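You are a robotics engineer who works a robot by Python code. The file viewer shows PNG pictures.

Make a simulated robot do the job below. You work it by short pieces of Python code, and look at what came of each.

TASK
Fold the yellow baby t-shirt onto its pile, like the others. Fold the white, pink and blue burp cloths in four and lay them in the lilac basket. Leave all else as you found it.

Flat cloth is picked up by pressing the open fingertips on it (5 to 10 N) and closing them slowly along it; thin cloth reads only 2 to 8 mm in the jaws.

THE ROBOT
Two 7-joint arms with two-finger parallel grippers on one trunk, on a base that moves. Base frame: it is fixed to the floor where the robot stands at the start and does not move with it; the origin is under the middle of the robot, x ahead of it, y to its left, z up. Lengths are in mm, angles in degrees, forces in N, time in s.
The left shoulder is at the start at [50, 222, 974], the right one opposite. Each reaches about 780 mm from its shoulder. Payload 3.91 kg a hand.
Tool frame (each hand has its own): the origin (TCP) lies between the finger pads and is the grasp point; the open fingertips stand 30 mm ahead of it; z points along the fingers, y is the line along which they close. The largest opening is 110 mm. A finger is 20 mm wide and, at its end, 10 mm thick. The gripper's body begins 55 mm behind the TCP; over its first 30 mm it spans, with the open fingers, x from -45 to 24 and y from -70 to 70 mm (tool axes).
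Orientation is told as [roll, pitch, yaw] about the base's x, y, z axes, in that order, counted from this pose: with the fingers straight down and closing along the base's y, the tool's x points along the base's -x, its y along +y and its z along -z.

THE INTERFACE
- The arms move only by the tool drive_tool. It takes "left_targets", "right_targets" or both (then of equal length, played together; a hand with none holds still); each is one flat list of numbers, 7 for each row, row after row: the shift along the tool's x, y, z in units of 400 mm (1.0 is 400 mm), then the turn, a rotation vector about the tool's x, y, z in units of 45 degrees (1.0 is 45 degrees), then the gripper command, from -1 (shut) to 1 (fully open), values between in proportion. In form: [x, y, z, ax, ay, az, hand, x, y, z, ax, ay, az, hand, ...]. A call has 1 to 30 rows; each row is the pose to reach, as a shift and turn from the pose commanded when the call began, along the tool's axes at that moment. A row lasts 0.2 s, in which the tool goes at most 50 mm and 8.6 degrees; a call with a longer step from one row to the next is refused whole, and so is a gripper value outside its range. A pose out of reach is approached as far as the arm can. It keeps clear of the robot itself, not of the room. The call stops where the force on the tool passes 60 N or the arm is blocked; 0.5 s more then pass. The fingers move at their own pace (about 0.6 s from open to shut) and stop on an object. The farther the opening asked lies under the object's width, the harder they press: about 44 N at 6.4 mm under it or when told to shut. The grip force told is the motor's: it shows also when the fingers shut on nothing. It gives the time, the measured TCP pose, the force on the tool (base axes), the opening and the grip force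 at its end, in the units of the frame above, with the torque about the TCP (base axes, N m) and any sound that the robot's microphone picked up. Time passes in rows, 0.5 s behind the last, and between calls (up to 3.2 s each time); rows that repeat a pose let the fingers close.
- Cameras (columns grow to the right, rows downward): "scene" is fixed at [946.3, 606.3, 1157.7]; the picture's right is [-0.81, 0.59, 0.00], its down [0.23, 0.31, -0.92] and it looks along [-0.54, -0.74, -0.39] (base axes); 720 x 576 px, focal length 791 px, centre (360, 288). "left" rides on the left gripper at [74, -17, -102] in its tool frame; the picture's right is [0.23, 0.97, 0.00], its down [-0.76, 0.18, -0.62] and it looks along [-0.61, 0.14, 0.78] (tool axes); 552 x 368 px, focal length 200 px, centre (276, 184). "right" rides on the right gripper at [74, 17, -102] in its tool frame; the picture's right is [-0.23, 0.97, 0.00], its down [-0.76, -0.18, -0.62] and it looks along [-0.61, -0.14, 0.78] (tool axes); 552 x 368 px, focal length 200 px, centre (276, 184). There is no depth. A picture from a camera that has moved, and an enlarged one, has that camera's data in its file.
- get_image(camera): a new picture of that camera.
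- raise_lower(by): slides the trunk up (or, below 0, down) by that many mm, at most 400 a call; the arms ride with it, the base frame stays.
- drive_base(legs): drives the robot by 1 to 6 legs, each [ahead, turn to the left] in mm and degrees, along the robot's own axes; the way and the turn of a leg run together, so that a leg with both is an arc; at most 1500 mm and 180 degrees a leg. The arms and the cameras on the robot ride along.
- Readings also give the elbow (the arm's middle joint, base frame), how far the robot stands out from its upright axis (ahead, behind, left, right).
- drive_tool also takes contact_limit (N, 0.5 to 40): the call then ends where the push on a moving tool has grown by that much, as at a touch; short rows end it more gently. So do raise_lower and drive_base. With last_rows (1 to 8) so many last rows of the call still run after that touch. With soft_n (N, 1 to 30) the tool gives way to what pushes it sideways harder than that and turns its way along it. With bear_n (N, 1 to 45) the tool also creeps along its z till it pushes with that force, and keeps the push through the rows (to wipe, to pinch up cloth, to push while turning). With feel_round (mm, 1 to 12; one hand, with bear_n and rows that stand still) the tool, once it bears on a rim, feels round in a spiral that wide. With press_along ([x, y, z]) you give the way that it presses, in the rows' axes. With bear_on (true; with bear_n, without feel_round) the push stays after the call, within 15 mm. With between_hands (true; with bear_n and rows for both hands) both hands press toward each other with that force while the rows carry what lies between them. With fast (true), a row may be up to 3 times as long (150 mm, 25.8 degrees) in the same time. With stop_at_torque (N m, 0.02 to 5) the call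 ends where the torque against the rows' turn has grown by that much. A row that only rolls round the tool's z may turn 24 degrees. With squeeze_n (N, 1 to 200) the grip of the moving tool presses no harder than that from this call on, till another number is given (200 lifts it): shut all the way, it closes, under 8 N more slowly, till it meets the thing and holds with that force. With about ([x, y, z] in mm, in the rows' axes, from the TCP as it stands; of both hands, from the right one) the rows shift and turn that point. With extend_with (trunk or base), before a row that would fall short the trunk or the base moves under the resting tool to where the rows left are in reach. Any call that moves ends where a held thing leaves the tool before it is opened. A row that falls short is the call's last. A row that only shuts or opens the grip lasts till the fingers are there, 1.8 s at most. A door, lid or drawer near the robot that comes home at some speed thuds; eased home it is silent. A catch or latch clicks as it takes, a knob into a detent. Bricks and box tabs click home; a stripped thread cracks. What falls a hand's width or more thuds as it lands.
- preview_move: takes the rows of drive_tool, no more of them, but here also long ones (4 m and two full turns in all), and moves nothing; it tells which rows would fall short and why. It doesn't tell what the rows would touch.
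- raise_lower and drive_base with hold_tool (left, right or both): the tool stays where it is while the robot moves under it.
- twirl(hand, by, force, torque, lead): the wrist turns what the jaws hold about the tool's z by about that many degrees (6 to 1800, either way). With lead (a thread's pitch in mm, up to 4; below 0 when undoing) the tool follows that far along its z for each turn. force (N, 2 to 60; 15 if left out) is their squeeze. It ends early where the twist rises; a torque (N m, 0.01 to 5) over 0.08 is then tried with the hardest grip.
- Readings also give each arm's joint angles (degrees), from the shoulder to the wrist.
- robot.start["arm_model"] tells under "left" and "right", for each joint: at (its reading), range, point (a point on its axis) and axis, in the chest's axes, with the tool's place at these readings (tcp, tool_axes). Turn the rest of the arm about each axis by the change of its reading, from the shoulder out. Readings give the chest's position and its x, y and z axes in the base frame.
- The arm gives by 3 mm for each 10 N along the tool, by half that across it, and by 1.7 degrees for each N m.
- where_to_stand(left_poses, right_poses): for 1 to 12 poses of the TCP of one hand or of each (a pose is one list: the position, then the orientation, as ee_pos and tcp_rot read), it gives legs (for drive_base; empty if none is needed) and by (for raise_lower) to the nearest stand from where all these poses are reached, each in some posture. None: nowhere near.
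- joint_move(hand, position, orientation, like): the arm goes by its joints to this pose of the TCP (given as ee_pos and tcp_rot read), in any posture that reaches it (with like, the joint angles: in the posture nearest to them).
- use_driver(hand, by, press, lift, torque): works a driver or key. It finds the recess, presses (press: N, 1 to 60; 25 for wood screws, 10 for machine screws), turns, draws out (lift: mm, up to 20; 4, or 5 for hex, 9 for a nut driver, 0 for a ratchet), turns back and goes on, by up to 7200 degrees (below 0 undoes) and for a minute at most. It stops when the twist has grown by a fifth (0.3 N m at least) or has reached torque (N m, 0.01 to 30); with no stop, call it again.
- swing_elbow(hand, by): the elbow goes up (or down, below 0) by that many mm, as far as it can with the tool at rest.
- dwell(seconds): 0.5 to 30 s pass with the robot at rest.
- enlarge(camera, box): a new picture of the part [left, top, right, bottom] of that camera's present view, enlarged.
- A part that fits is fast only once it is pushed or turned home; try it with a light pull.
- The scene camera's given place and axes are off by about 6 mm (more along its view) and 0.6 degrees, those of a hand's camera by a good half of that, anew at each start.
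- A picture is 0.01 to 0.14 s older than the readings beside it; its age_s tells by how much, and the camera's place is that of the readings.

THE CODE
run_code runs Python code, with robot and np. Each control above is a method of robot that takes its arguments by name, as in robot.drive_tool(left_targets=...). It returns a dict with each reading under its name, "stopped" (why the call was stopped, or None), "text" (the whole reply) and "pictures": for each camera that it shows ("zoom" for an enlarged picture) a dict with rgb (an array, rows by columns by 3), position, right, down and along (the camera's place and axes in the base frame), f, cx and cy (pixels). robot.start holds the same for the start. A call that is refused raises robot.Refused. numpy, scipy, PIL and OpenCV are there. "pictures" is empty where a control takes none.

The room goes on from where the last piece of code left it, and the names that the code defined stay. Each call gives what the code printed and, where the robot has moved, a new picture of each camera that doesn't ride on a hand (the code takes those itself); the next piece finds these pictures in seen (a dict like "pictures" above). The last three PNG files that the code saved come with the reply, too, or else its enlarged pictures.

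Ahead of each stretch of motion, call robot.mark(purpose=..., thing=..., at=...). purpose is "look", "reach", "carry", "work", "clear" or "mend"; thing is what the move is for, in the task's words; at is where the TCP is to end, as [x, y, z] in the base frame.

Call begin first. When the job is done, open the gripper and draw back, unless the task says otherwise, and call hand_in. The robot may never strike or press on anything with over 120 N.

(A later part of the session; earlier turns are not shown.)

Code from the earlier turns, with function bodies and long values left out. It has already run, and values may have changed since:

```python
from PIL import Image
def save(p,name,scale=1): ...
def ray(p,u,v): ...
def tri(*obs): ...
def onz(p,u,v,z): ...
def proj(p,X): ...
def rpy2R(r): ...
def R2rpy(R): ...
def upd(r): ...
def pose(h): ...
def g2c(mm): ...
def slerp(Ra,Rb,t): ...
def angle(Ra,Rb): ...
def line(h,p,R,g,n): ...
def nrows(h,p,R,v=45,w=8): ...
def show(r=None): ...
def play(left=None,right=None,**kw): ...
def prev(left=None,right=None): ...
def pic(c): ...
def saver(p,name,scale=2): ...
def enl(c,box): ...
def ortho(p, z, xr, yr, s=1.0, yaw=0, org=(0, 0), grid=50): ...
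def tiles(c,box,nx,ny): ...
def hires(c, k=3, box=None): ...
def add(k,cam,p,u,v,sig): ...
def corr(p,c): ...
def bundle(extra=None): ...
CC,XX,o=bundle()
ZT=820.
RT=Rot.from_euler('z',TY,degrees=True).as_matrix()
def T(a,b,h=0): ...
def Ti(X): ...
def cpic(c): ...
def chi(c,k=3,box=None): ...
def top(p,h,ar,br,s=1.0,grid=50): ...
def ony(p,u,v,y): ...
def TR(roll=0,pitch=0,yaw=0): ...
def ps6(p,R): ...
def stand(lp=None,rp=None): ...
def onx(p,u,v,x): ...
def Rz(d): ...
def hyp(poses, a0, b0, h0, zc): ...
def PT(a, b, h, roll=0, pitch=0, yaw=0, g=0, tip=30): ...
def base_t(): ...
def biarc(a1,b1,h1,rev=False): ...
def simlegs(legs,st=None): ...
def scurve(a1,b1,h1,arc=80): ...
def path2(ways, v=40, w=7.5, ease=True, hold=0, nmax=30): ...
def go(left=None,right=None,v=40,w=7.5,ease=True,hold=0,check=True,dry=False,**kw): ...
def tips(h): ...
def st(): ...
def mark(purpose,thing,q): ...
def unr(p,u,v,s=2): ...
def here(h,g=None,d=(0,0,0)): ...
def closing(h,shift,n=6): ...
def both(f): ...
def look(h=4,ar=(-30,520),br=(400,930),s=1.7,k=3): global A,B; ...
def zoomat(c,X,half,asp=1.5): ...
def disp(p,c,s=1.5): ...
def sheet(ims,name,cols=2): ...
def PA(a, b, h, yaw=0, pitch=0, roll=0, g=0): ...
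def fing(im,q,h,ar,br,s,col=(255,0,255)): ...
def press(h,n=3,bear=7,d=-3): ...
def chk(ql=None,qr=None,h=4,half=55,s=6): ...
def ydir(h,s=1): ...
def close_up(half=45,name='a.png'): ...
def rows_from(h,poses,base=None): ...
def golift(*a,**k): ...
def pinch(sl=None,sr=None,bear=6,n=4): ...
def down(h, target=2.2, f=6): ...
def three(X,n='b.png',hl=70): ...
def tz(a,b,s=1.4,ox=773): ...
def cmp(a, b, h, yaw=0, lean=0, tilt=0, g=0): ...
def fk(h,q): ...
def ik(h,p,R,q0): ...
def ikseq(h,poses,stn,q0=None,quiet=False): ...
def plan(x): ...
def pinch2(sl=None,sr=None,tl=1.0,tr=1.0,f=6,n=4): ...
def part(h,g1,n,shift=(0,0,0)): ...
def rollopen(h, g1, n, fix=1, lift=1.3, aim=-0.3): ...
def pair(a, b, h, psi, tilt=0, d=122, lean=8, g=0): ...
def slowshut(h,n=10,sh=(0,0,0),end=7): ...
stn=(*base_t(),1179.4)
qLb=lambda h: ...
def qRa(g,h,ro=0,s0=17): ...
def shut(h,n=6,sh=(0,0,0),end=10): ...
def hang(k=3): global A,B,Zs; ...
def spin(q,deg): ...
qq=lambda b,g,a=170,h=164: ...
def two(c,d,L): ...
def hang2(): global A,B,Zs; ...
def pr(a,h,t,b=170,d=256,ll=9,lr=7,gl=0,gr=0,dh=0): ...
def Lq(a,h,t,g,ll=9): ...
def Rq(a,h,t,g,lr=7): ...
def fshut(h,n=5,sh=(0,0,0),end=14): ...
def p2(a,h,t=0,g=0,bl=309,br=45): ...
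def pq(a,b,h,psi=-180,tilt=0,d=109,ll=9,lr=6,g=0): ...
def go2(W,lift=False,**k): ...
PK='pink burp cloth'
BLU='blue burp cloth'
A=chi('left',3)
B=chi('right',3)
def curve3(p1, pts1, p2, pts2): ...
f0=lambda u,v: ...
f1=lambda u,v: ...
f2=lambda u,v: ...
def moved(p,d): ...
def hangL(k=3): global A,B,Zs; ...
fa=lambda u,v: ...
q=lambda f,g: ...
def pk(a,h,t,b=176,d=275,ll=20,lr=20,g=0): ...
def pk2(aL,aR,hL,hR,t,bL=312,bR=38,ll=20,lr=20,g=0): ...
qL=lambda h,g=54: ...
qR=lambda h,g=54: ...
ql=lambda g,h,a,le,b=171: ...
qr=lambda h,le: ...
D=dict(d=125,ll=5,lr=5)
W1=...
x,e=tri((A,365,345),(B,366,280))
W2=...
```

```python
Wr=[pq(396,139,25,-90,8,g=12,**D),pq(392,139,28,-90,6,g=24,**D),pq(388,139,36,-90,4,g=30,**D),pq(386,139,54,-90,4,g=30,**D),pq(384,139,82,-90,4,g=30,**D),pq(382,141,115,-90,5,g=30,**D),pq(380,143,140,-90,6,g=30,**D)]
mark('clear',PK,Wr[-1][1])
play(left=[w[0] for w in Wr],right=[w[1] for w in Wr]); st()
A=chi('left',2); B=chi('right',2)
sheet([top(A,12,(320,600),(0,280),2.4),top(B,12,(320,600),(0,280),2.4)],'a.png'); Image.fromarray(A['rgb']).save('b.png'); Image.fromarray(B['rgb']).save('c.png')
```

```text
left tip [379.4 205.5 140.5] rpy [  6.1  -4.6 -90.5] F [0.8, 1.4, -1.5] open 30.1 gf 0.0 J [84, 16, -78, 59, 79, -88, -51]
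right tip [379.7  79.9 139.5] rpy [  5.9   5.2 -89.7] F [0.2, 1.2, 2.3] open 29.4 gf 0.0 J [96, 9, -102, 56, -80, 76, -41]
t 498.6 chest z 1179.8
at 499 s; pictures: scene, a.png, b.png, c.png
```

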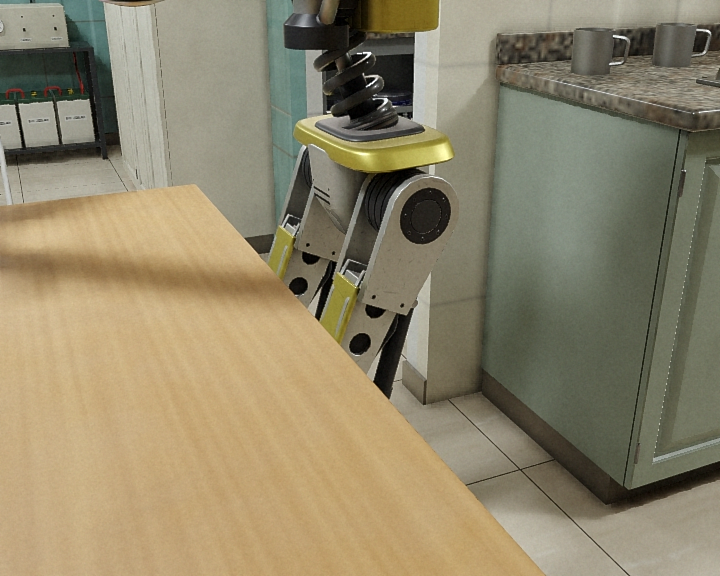

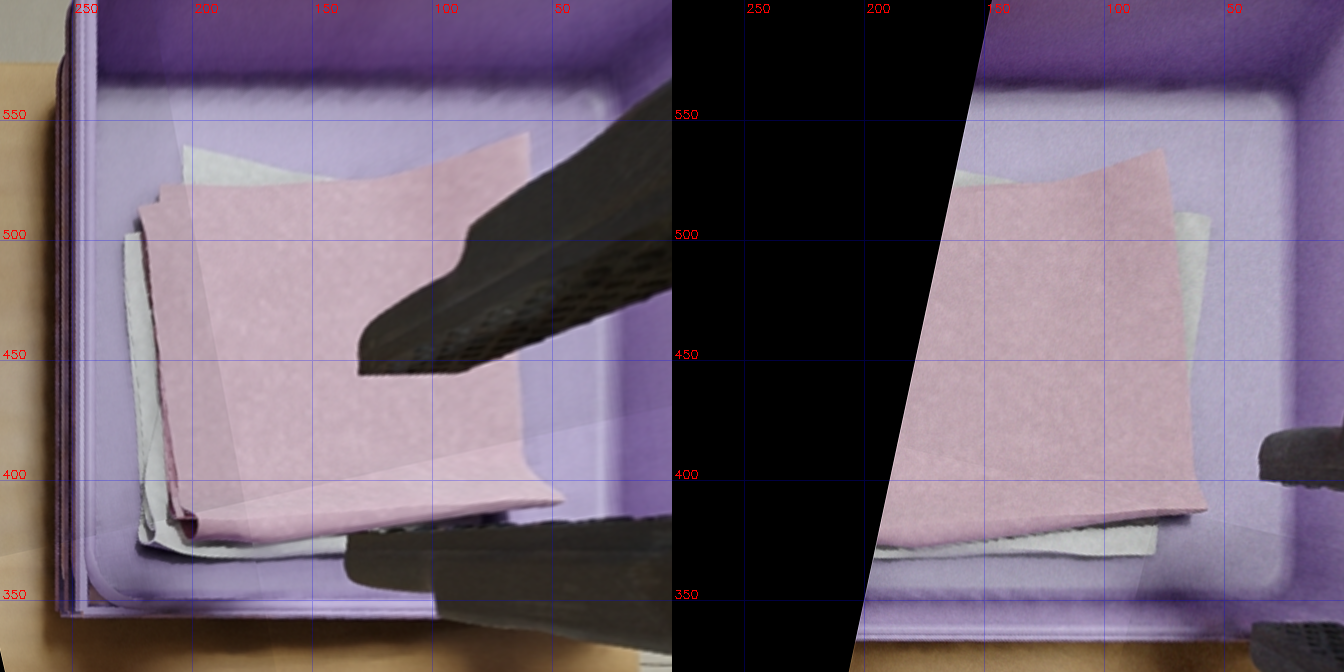

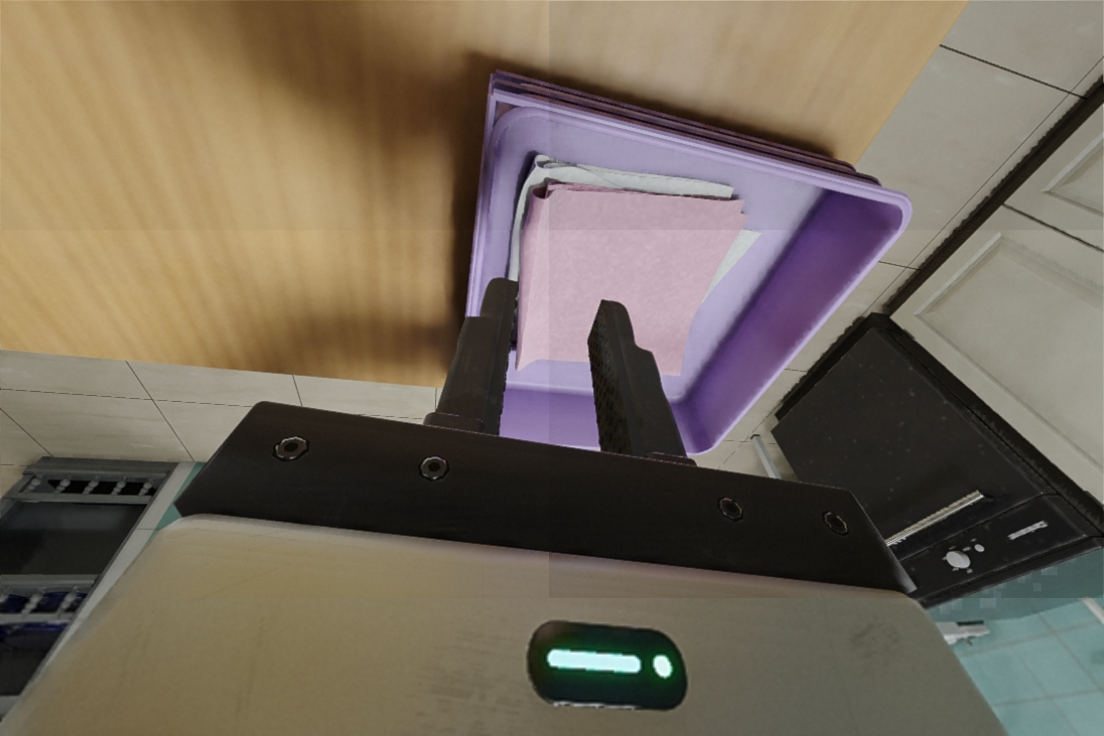

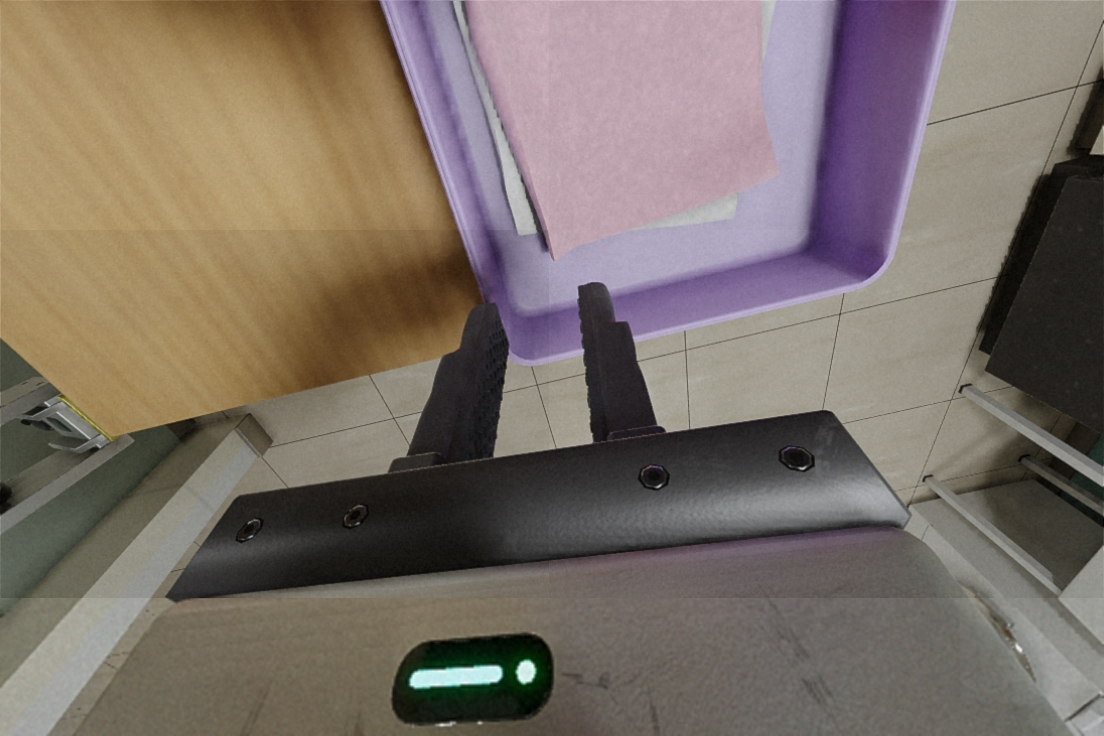

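```python
qL=[cmp(380,300,175,-55,0,10,40),cmp(380,405,185,-15,0,15,45)]
qR=[PA(330,85,200,-90,25,0,35),PA(188,100,200,-90,80,0,45)]
ikseq('left',qL,stn); ikseq('right',qR,stn)
go(left=qL,right=qR,dry=True)
print(ZT)
```

```text
left 0 [380. 300. 175.] [ 90  28 -84  66  82 -88 -20] 
  left 1 [380. 405. 185.] [ 92  42 -85  70  83 -82  11] 
  right 0 [330.  85. 200.] [ 96  25 -91  74 -70  73 -40] 
  right 1 [188. 100. 200.] [ 48  53 -63 113 -45  35 -72] 
PREVIEW (15 rows): every row is in reach
820.0
at 499 s; pictures: scene
```

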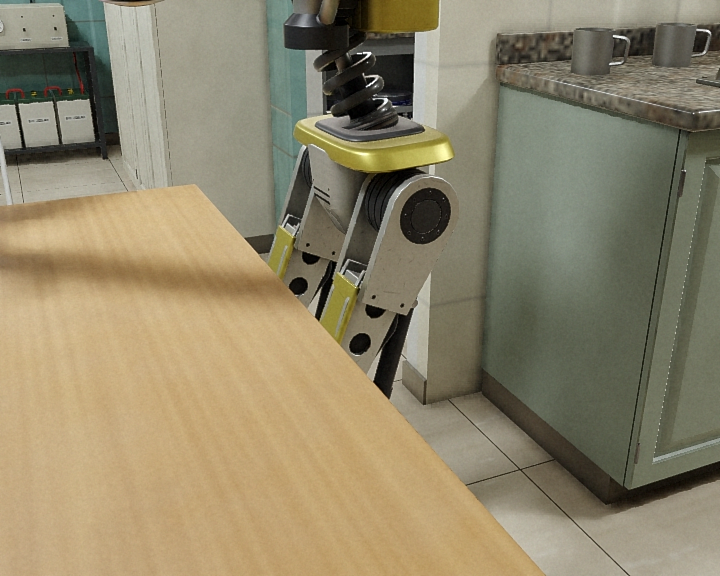

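```python
mark('reach',BLU,qL[-1])
go(left=qL,right=qR,v=42,w=7.5); st()
A=chi('left',4); A1=A
Image.fromarray(top(A,10,(300,570),(270,560),3.6,25)).save('a.png')
Z=zoomat('left',T(430,405,15),125); Z1=Z; Image.fromarray(disp(Z,'left',2.2)).save('b.png')
```

```text
left tip [380.2 405.  183.8] rpy [  3.9 -14.4 -15.5] F [-0.3, 1.0, -0.6] open 45.9 gf 0.1 J [83, 41, -71, 71, 74, -89, 10]
right tip [187.9  99.5 199.3] rpy [  1.3  79.8 -88.7] F [-0.3, -1.3, 4.9] open 44.6 gf 0.1 J [52, 54, -68, 114, -41, 33, -75]
t 502.1 chest z 1178.7
at 502 s; pictures: scene, a.png, b.png
```

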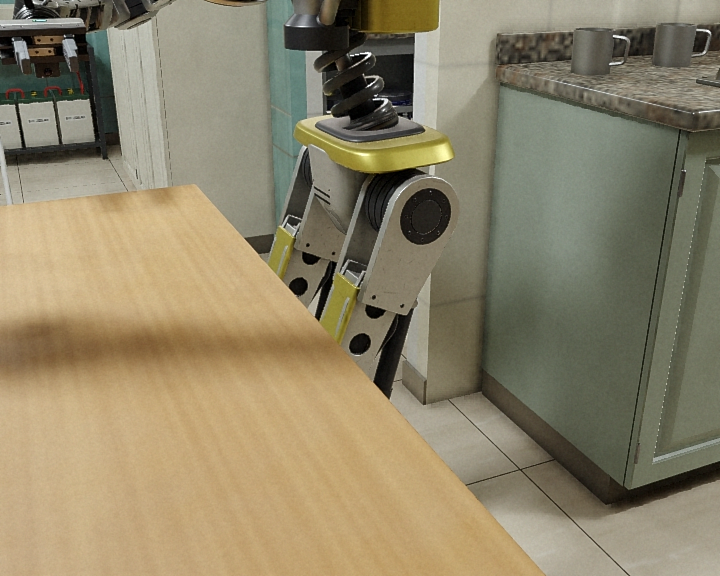

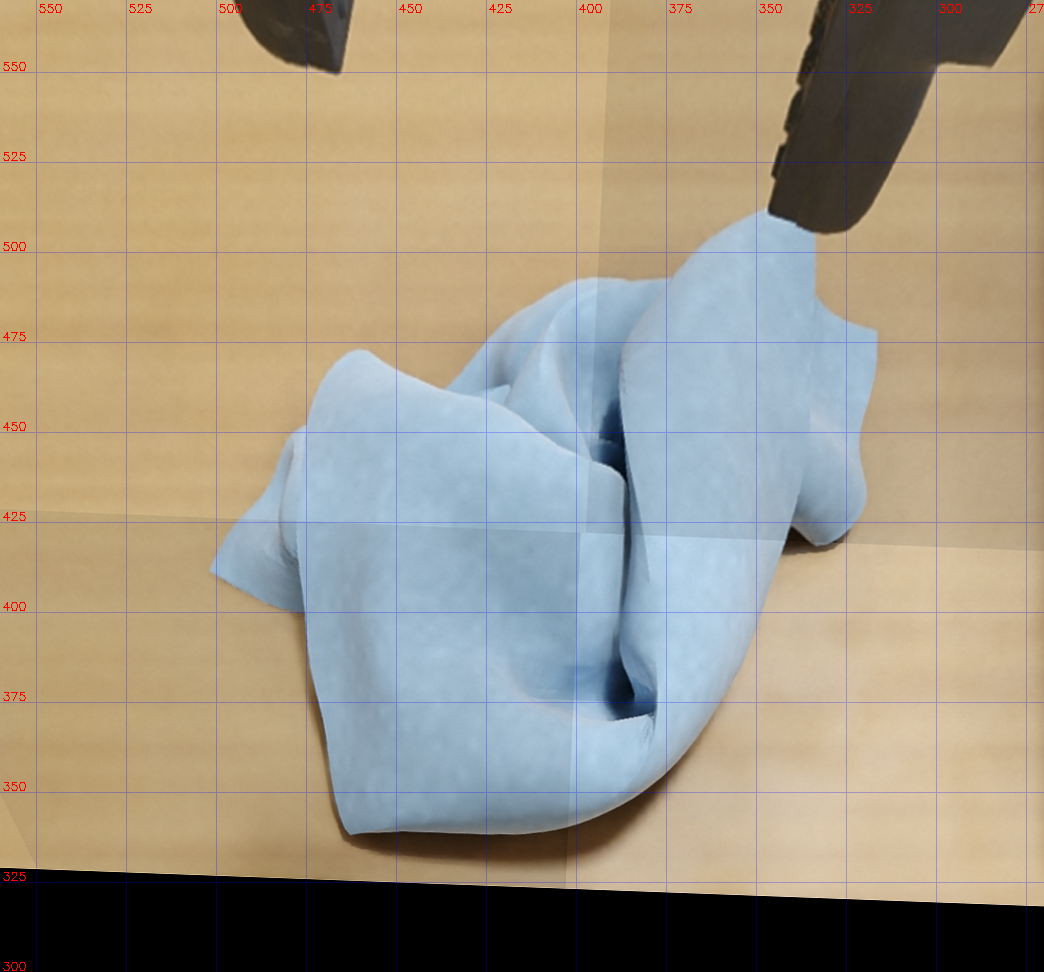

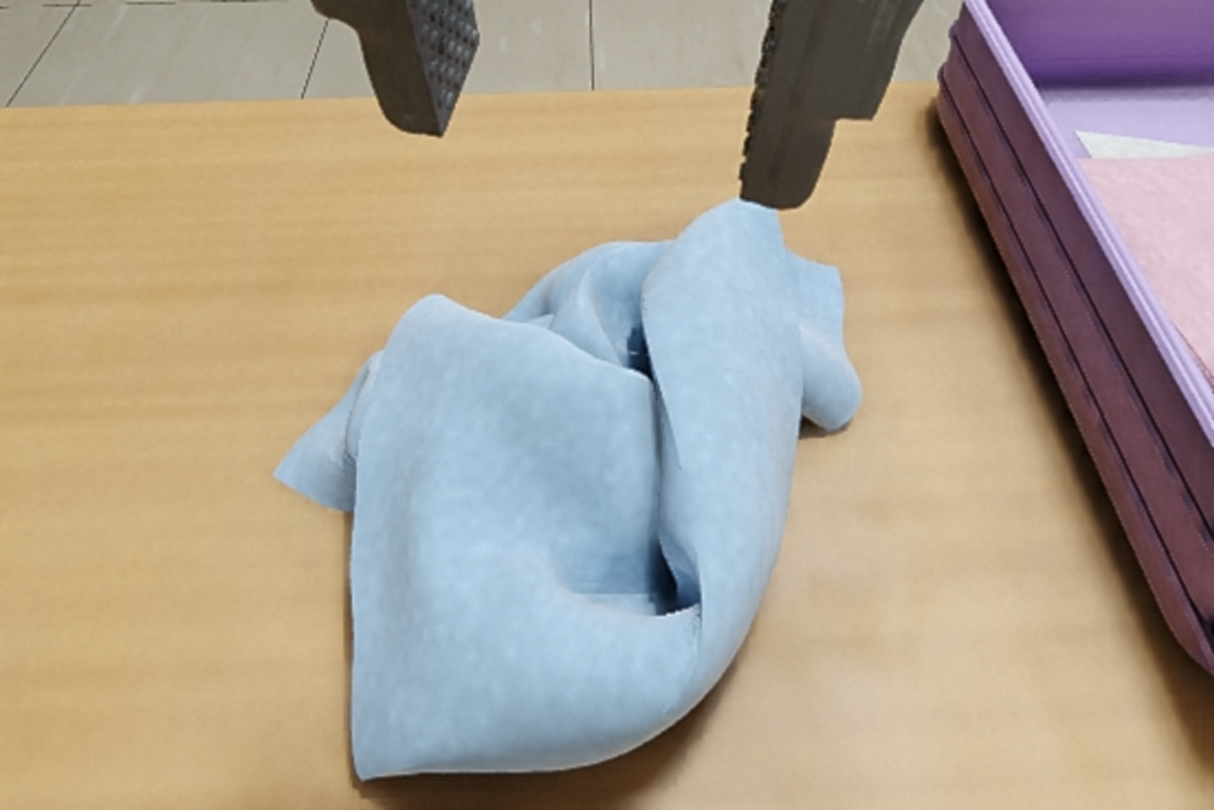

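```python
qa=[cmp(360,440,130,45,0,12,46),cmp(336,453,68,88,0,8,46)]
ikseq('left',qa+[cmp(345,453,3,88,0,8,46),cmp(330,440,150,80,0,8,0),PA(250,370,395,0,0),PA(180,310,350,-90,-3)],stn)
go(left=qa,dry=True)
print(robot.start['arm_model']['left'] if False else '')
```

```text
left 0 [360. 440. 130.] [ 79  46 -74  71  76 -84  66] 
  left 1 [336. 453.  68.] [ 73  48 -76  71  76 -80 108] 
  left 2 [345. 453.   3.] [ 68  43 -78  63  75 -72 105] 
  left 3 [330. 440. 150.] [ 86  49 -81  77  83 -87 104] 
  left 4 [250. 370. 395.] [ 131   39 -106   73  117 -109   32] 
  left 5 [180. 310. 350.] [ 131   47 -103  100  122 -100  -39] 
PREVIEW (17 rows): every row is in reach
at 502 s; pictures: scene
```

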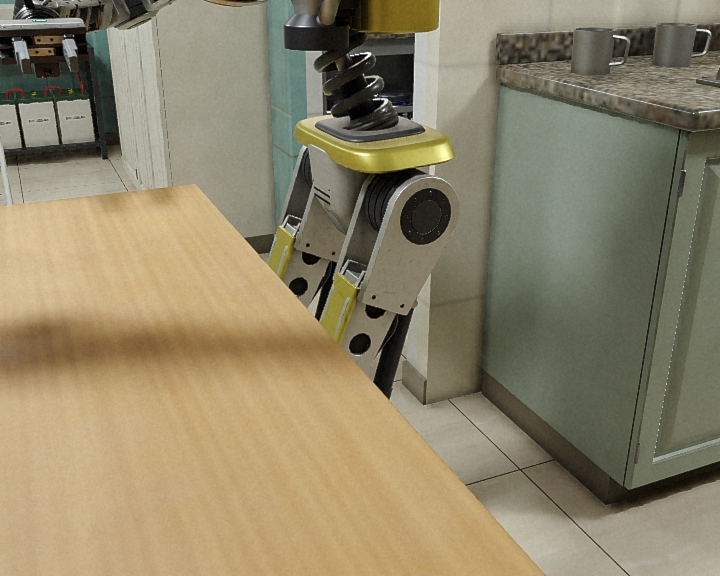

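```python
qa=[cmp(360,440,130,45,0,10,46),cmp(341,453,62,88,0,3,46)]
mark('reach',BLU,qa[-1])
go(left=qa,v=42,w=8); st()
A=chi('left',4); A2=A
sheet([top(A1,10,(300,450),(390,540),4.5,25),top(A2,10,(300,450),(390,540),4.5,25)],'a.png')
Z=zoomat('left',T(385,455,15),75); Z2=Z; Image.fromarray(disp(Z,'left',2.2)).save('b.png')
```

```text
left tip [341.7 452.8  62.1] rpy [-3.   0.  87.8] F [0.6, 0.8, -1.8] open 45.9 gf 0.0 J [69, 42, -67, 63, 72, -88, 103]
right tip [188.3  99.4 199.1] rpy [  1.   79.7 -89. ] F [-0.3, -1.3, 3.8] open 44.6 gf 0.0 J [52, 54, -68, 114, -41, 33, -75]
t 505.8 chest z 1179.5
at 506 s; pictures: scene, a.png, b.png
```

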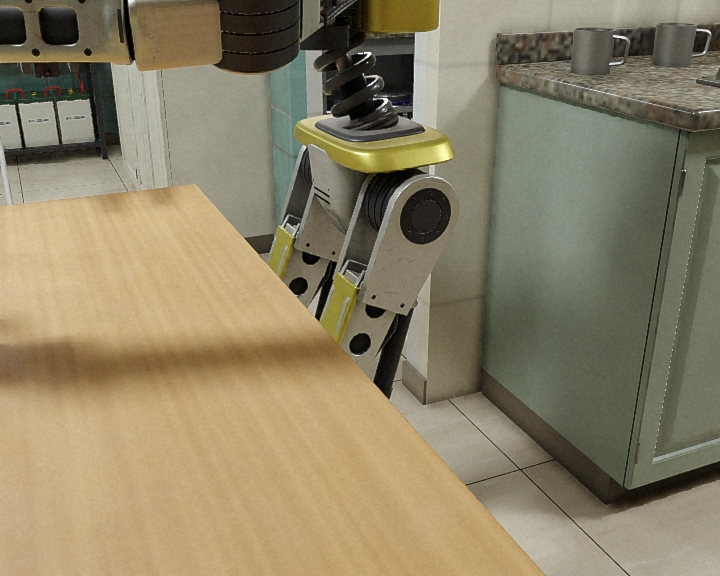

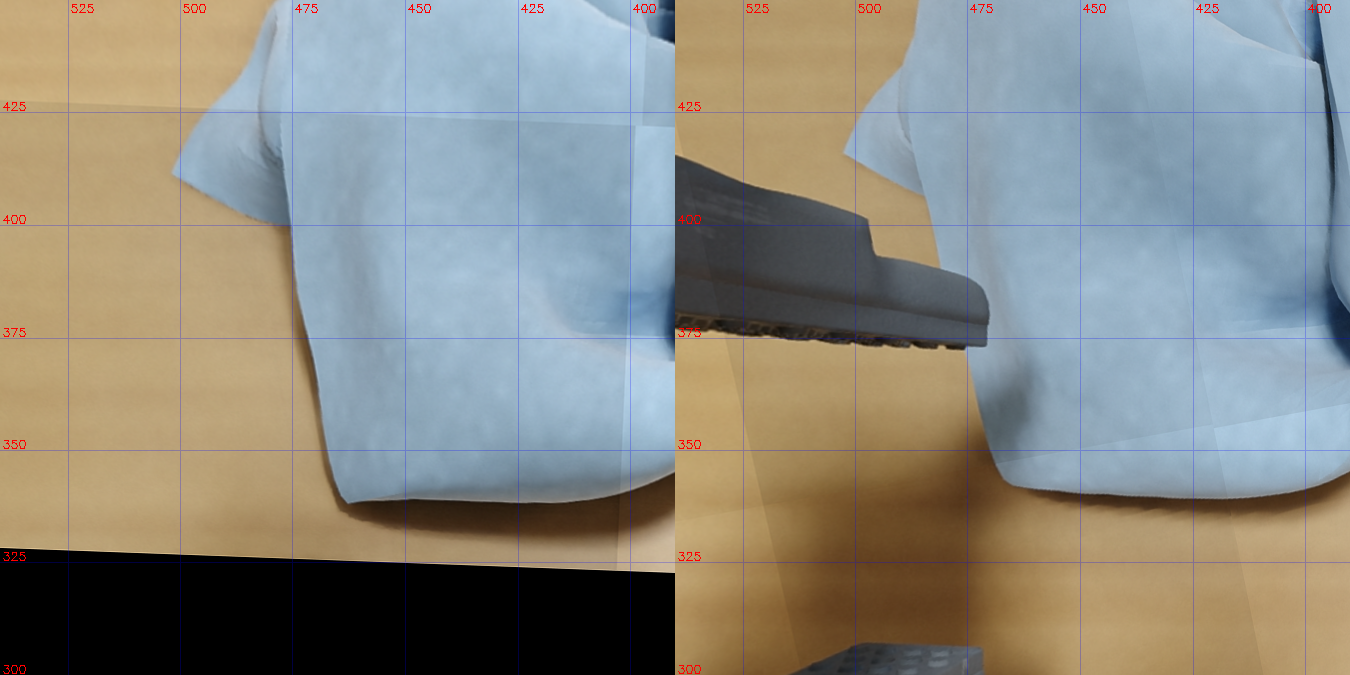

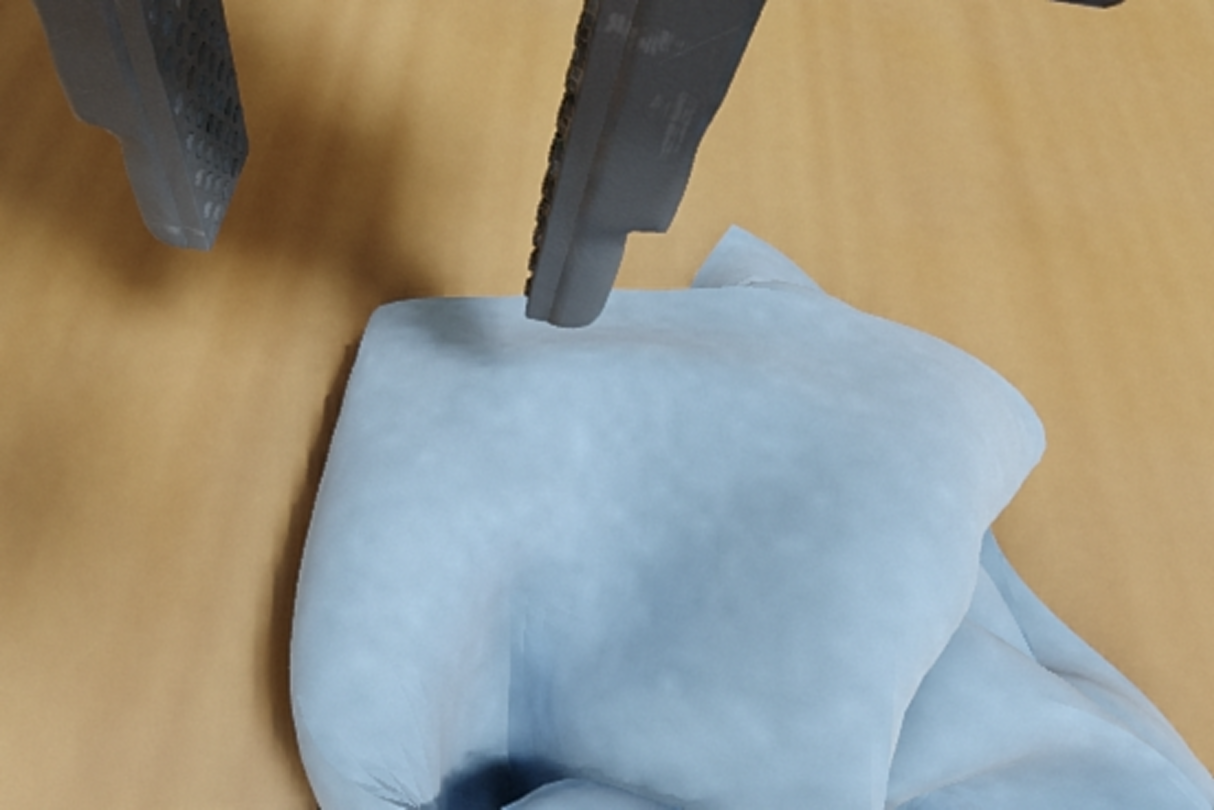

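```python
q=cmp(345,455,2.0,88,0,1.5,44)
mark('reach',BLU,q)
go(left=[cmp(344,455,22,88,0,2,44),q],v=18,w=6); st()
Z=zoomat('left',T(350,455,10),60); im1=disp(Z,'left',1.2)
Image.fromarray(im1).save('a.png')
```

```text
left tip [344.7 454.7   2. ] rpy [-1.5 -0.1 88.3] F [0.4, 1.4, -1.4] open 43.1 gf 0.1 J [65, 37, -68, 53, 70, -82, 99]
right tip [188.3  99.4 199.1] rpy [  1.   79.7 -89. ] F [-0.4, -1.2, 3.8] open 44.6 gf 0.0 J [52, 54, -68, 114, -41, 33, -75]
t 507.2 chest z 1179.5
at 507 s; pictures: scene, a.png
```

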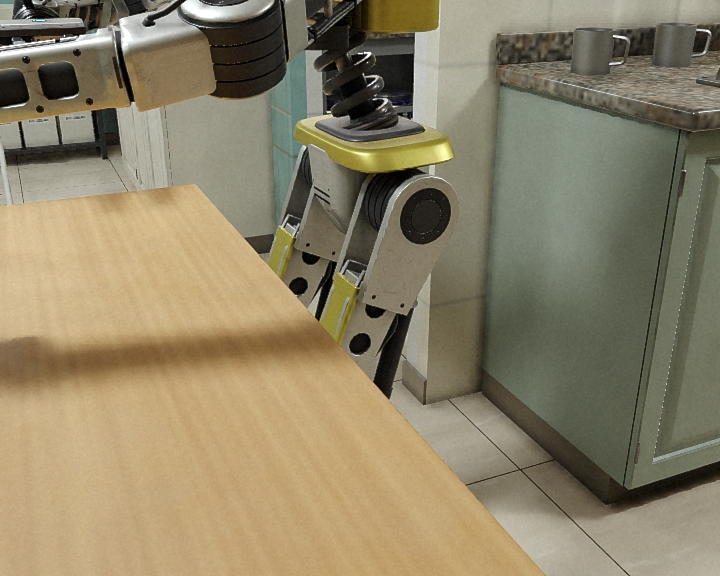

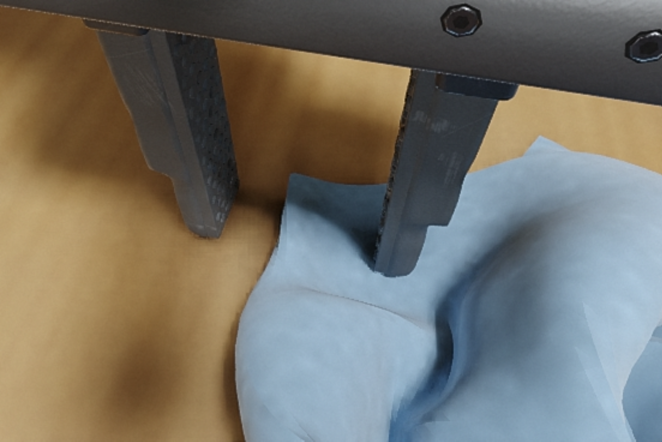

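```python
play(left=[here('left',None,(0,0,-1.5)),here('left',None,(0,0,-3))]); st()
```

```text
left tip [344.6 454.8   1.1] rpy [-1.6 -0.1 88.3] F [-1.0, 1.2, 3.6] open 42.8 gf 0.1 J [65, 37, -68, 53, 70, -82, 99]
right tip [187.9  99.4 199.3] rpy [  1.1  79.7 -88.9] F [-0.3, -1.2, 3.8] open 44.6 gf 0.0 J [52, 54, -68, 114, -41, 33, -75]
t 508.0 chest z 1179.6
at 508 s; pictures: scene
```

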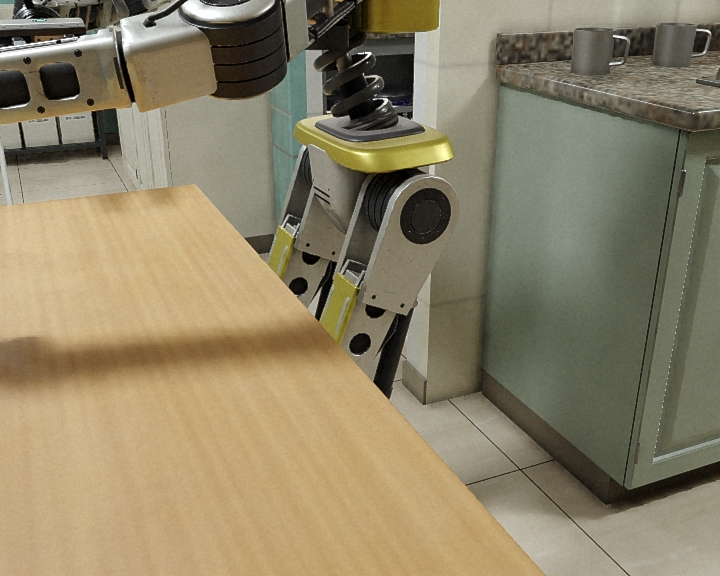

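```python
mark('work',BLU,here('left'))
play(left=fshut('left',4,(-2,0,-0.4),16)); st()
Z=zoomat('left',T(345,455,10),50); Image.fromarray(disp(Z,'left',1.6)).save('a.png')
```

```text
left tip [343.2 455.1   1.6] rpy [-1.7  0.1 88.3] F [-0.6, 0.7, 4.9] open 4.7 gf 6.0 J [65, 37, -67, 54, 70, -82, 99]
right tip [187.8  99.3 199.4] rpy [  1.2  79.7 -88.8] F [-0.4, -1.5, 3.8] open 44.6 gf 0.1 J [52, 54, -68, 114, -41, 33, -75]
t 519.6 chest z 1179.5
at 520 s; pictures: scene, a.png
```

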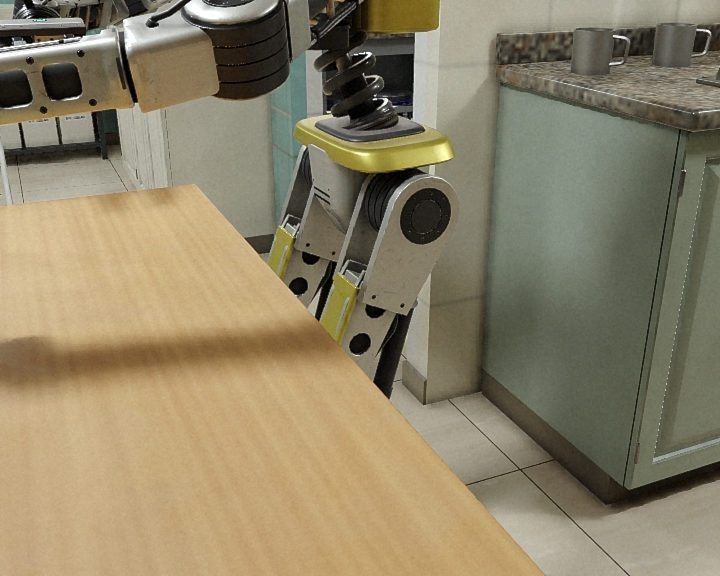

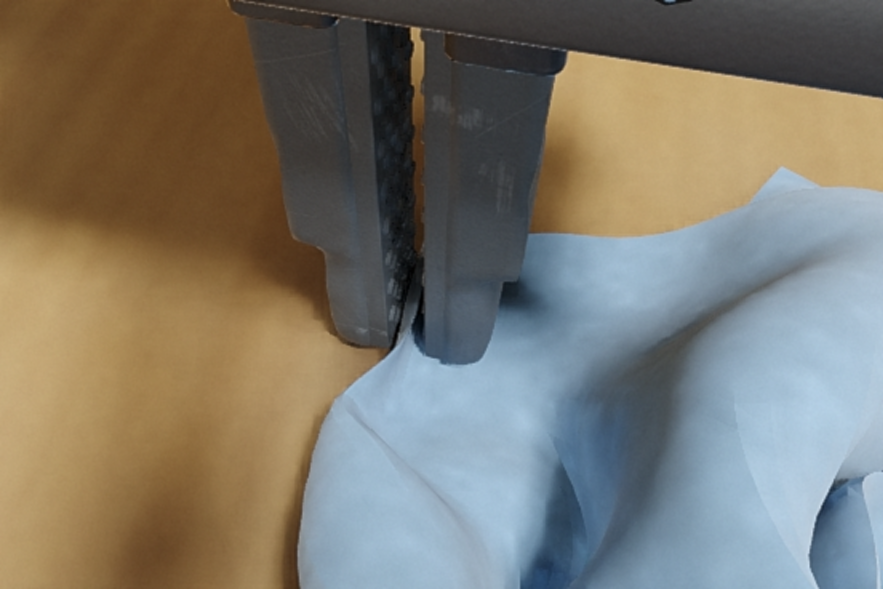

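```python
r=robot.get_image(camera='left'); print({k:r[k] for k in r if 'open' in k or 'gripper' in k or k=='t'})
```

```text
{}
at 520 s; pictures: none, as the robot has not moved
```

```python
play(left=[here('left',15,(0,0,-0.5)),here('left',0,(0,0,-0.5)),here('left',0,(0,0,-0.5))]); st()
Z=zoomat('left',T(345,455,10),50); Image.fromarray(disp(Z,'left',1.6)).save('a.png')
```

```text
left tip [343.7 454.8   1.6] rpy [-2.   0.  88.4] F [0.8, -0.8, 4.8] open 1.9 gf 43.8 J [64, 37, -67, 54, 70, -82, 99]
right tip [187.9  99.2 199.2] rpy [  1.1  79.7 -88.9] F [-0.9, 0.4, 4.3] open 44.6 gf 0.1 J [52, 54, -68, 114, -41, 33, -75]
t 521.2 chest z 1179.5
at 521 s; pictures: scene, a.png
```

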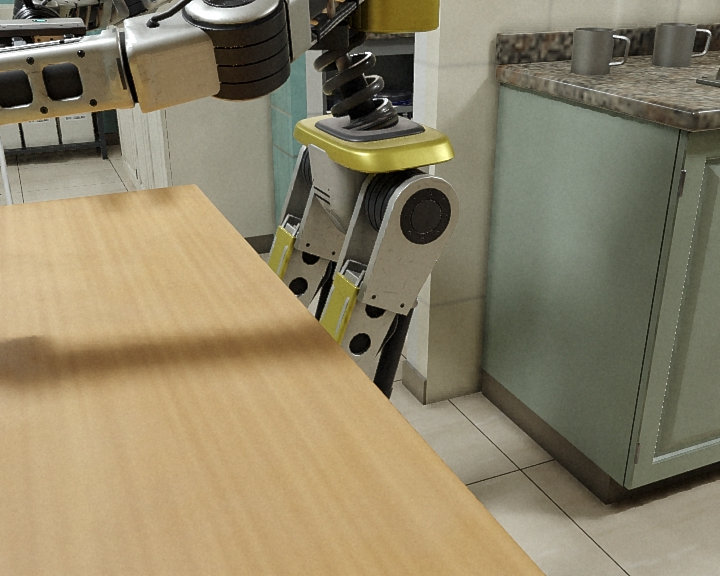

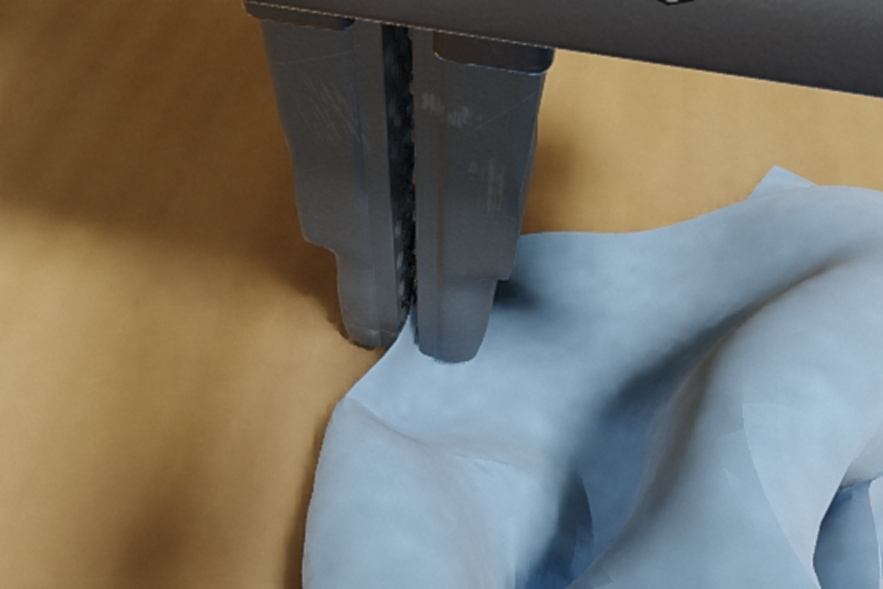

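```python
ql=[cmp(348,450,60,84,0,2,0),cmp(345,435,220,45,0,5,0),cmp(290,405,385,-10,0,8,0)]
ikseq('left',ql+[PA(220,340,385,-65,-3),PA(180,310,365,-90,-3)],stn)
mark('carry',BLU,ql[-1])
golift(left=ql,v=38,w=8); st()
A=chi('left',2); B=chi('right',2); Zs=corr(enl('scene',[0,0,450,360]),CC['scene'])
Image.fromarray(A['rgb'][::-1,::-1]).save('a.png'); Image.fromarray(B['rgb']).save('b.png')
```

```text
left 0 [348. 450.  60.] [ 73  39 -73  58  75 -86  98] 
  left 1 [345. 435. 220.] [ 97  43 -85  65  89 -96  65] 
  left 2 [290. 405. 385.] [ 127   42 -102   71  108 -103   16] 
  left 3 [220. 340. 385.] [ 134   43 -108   86  122 -103  -25] 
  left 4 [180. 310. 365.] [ 136   45 -107   98  125  -99  -41] 
left tip [291.  405.4 384.3] rpy [  1.4  -7.6 -10.2] F [1.2, -0.5, -1.9] open 1.9 gf 43.6 J [119, 43, -90, 71, 101, -109, 17]
right tip [188.2  99.6 199.2] rpy [  1.   79.7 -89. ] F [-1.7, -0.9, 5.4] open 44.6 gf 0.0 J [52, 54, -68, 114, -41, 33, -75]
t 524.8 chest z 1179.0
at 526 s; pictures: scene, a.png, b.png
```

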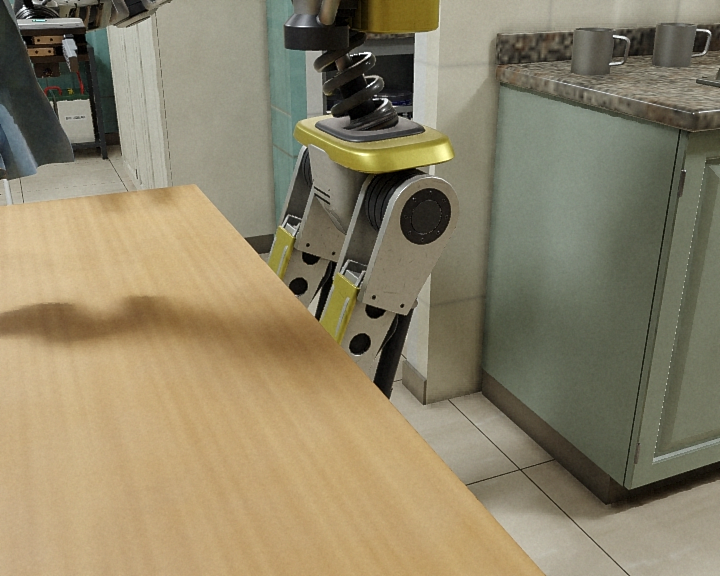

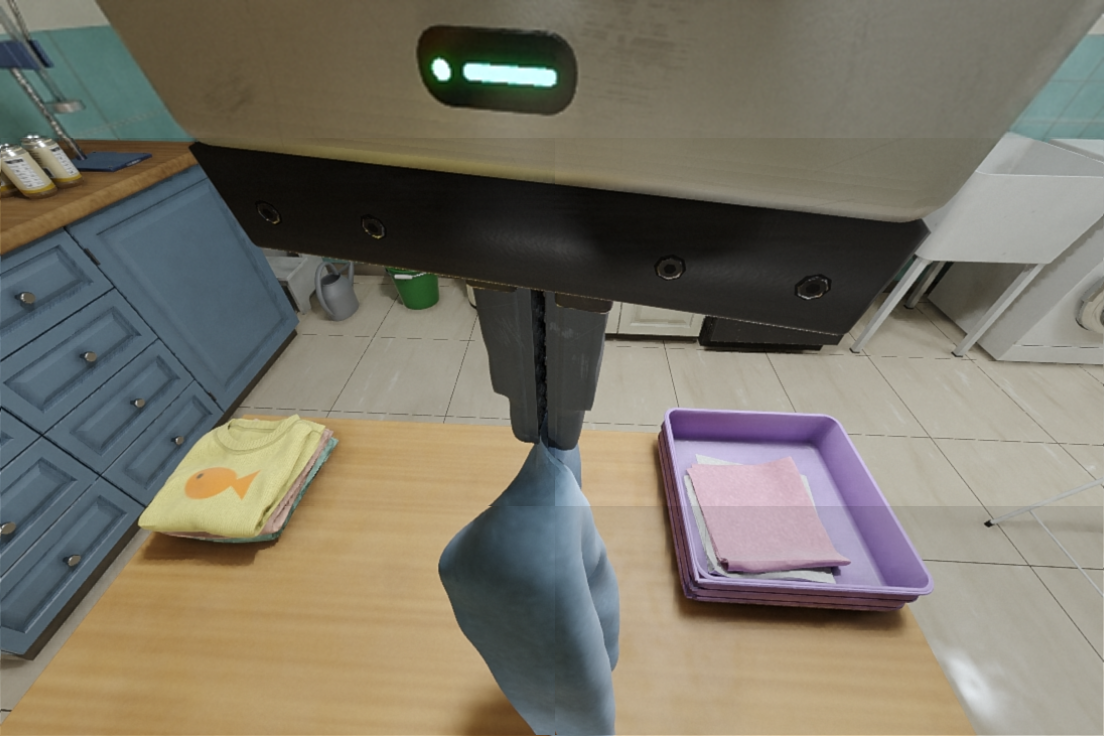

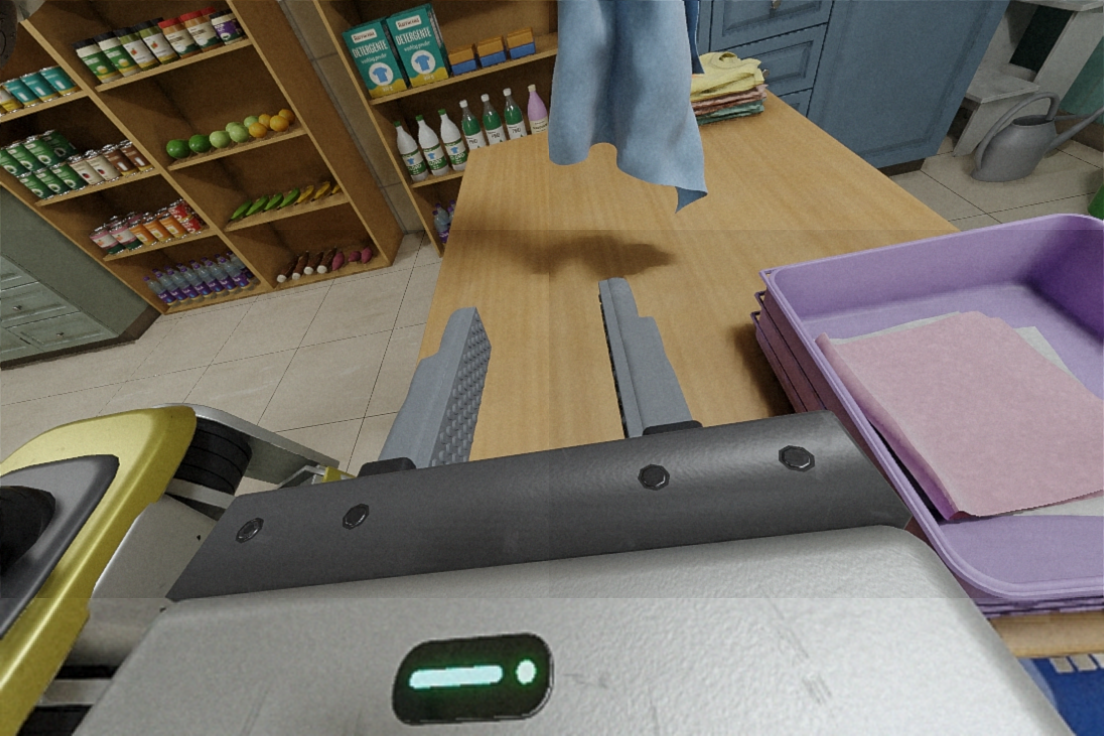

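```python
ql=[PA(230,355,378,-55,-3),PA(180,310,362,-90,-3)]
qr=[PA(188,105,240,-90,84,0,45),PA(188,108,275,-90,87,0,45)]
mark('carry',BLU,ql[-1])
go(left=ql,right=qr,v=32,w=7); st(); hang(); B1=B; Zs1=Zs
```

```text
left tip [179.9 310.4 361.2] rpy [  0.   -3.1 -90.1] F [0.1, 1.1, -0.5] open 1.9 gf 43.8 J [124, 47, -91, 99, 119, -106, -36]
right tip [187.5 108.5 275.4] rpy [ -1.   87.1 -91. ] F [-0.9, -1.3, 4.9] open 44.6 gf 0.0 J [55, 54, -63, 117, -36, 31, -71]
t 529.9 chest z 1178.5
at 532 s; pictures: scene, b.png, a.png, c.png
```

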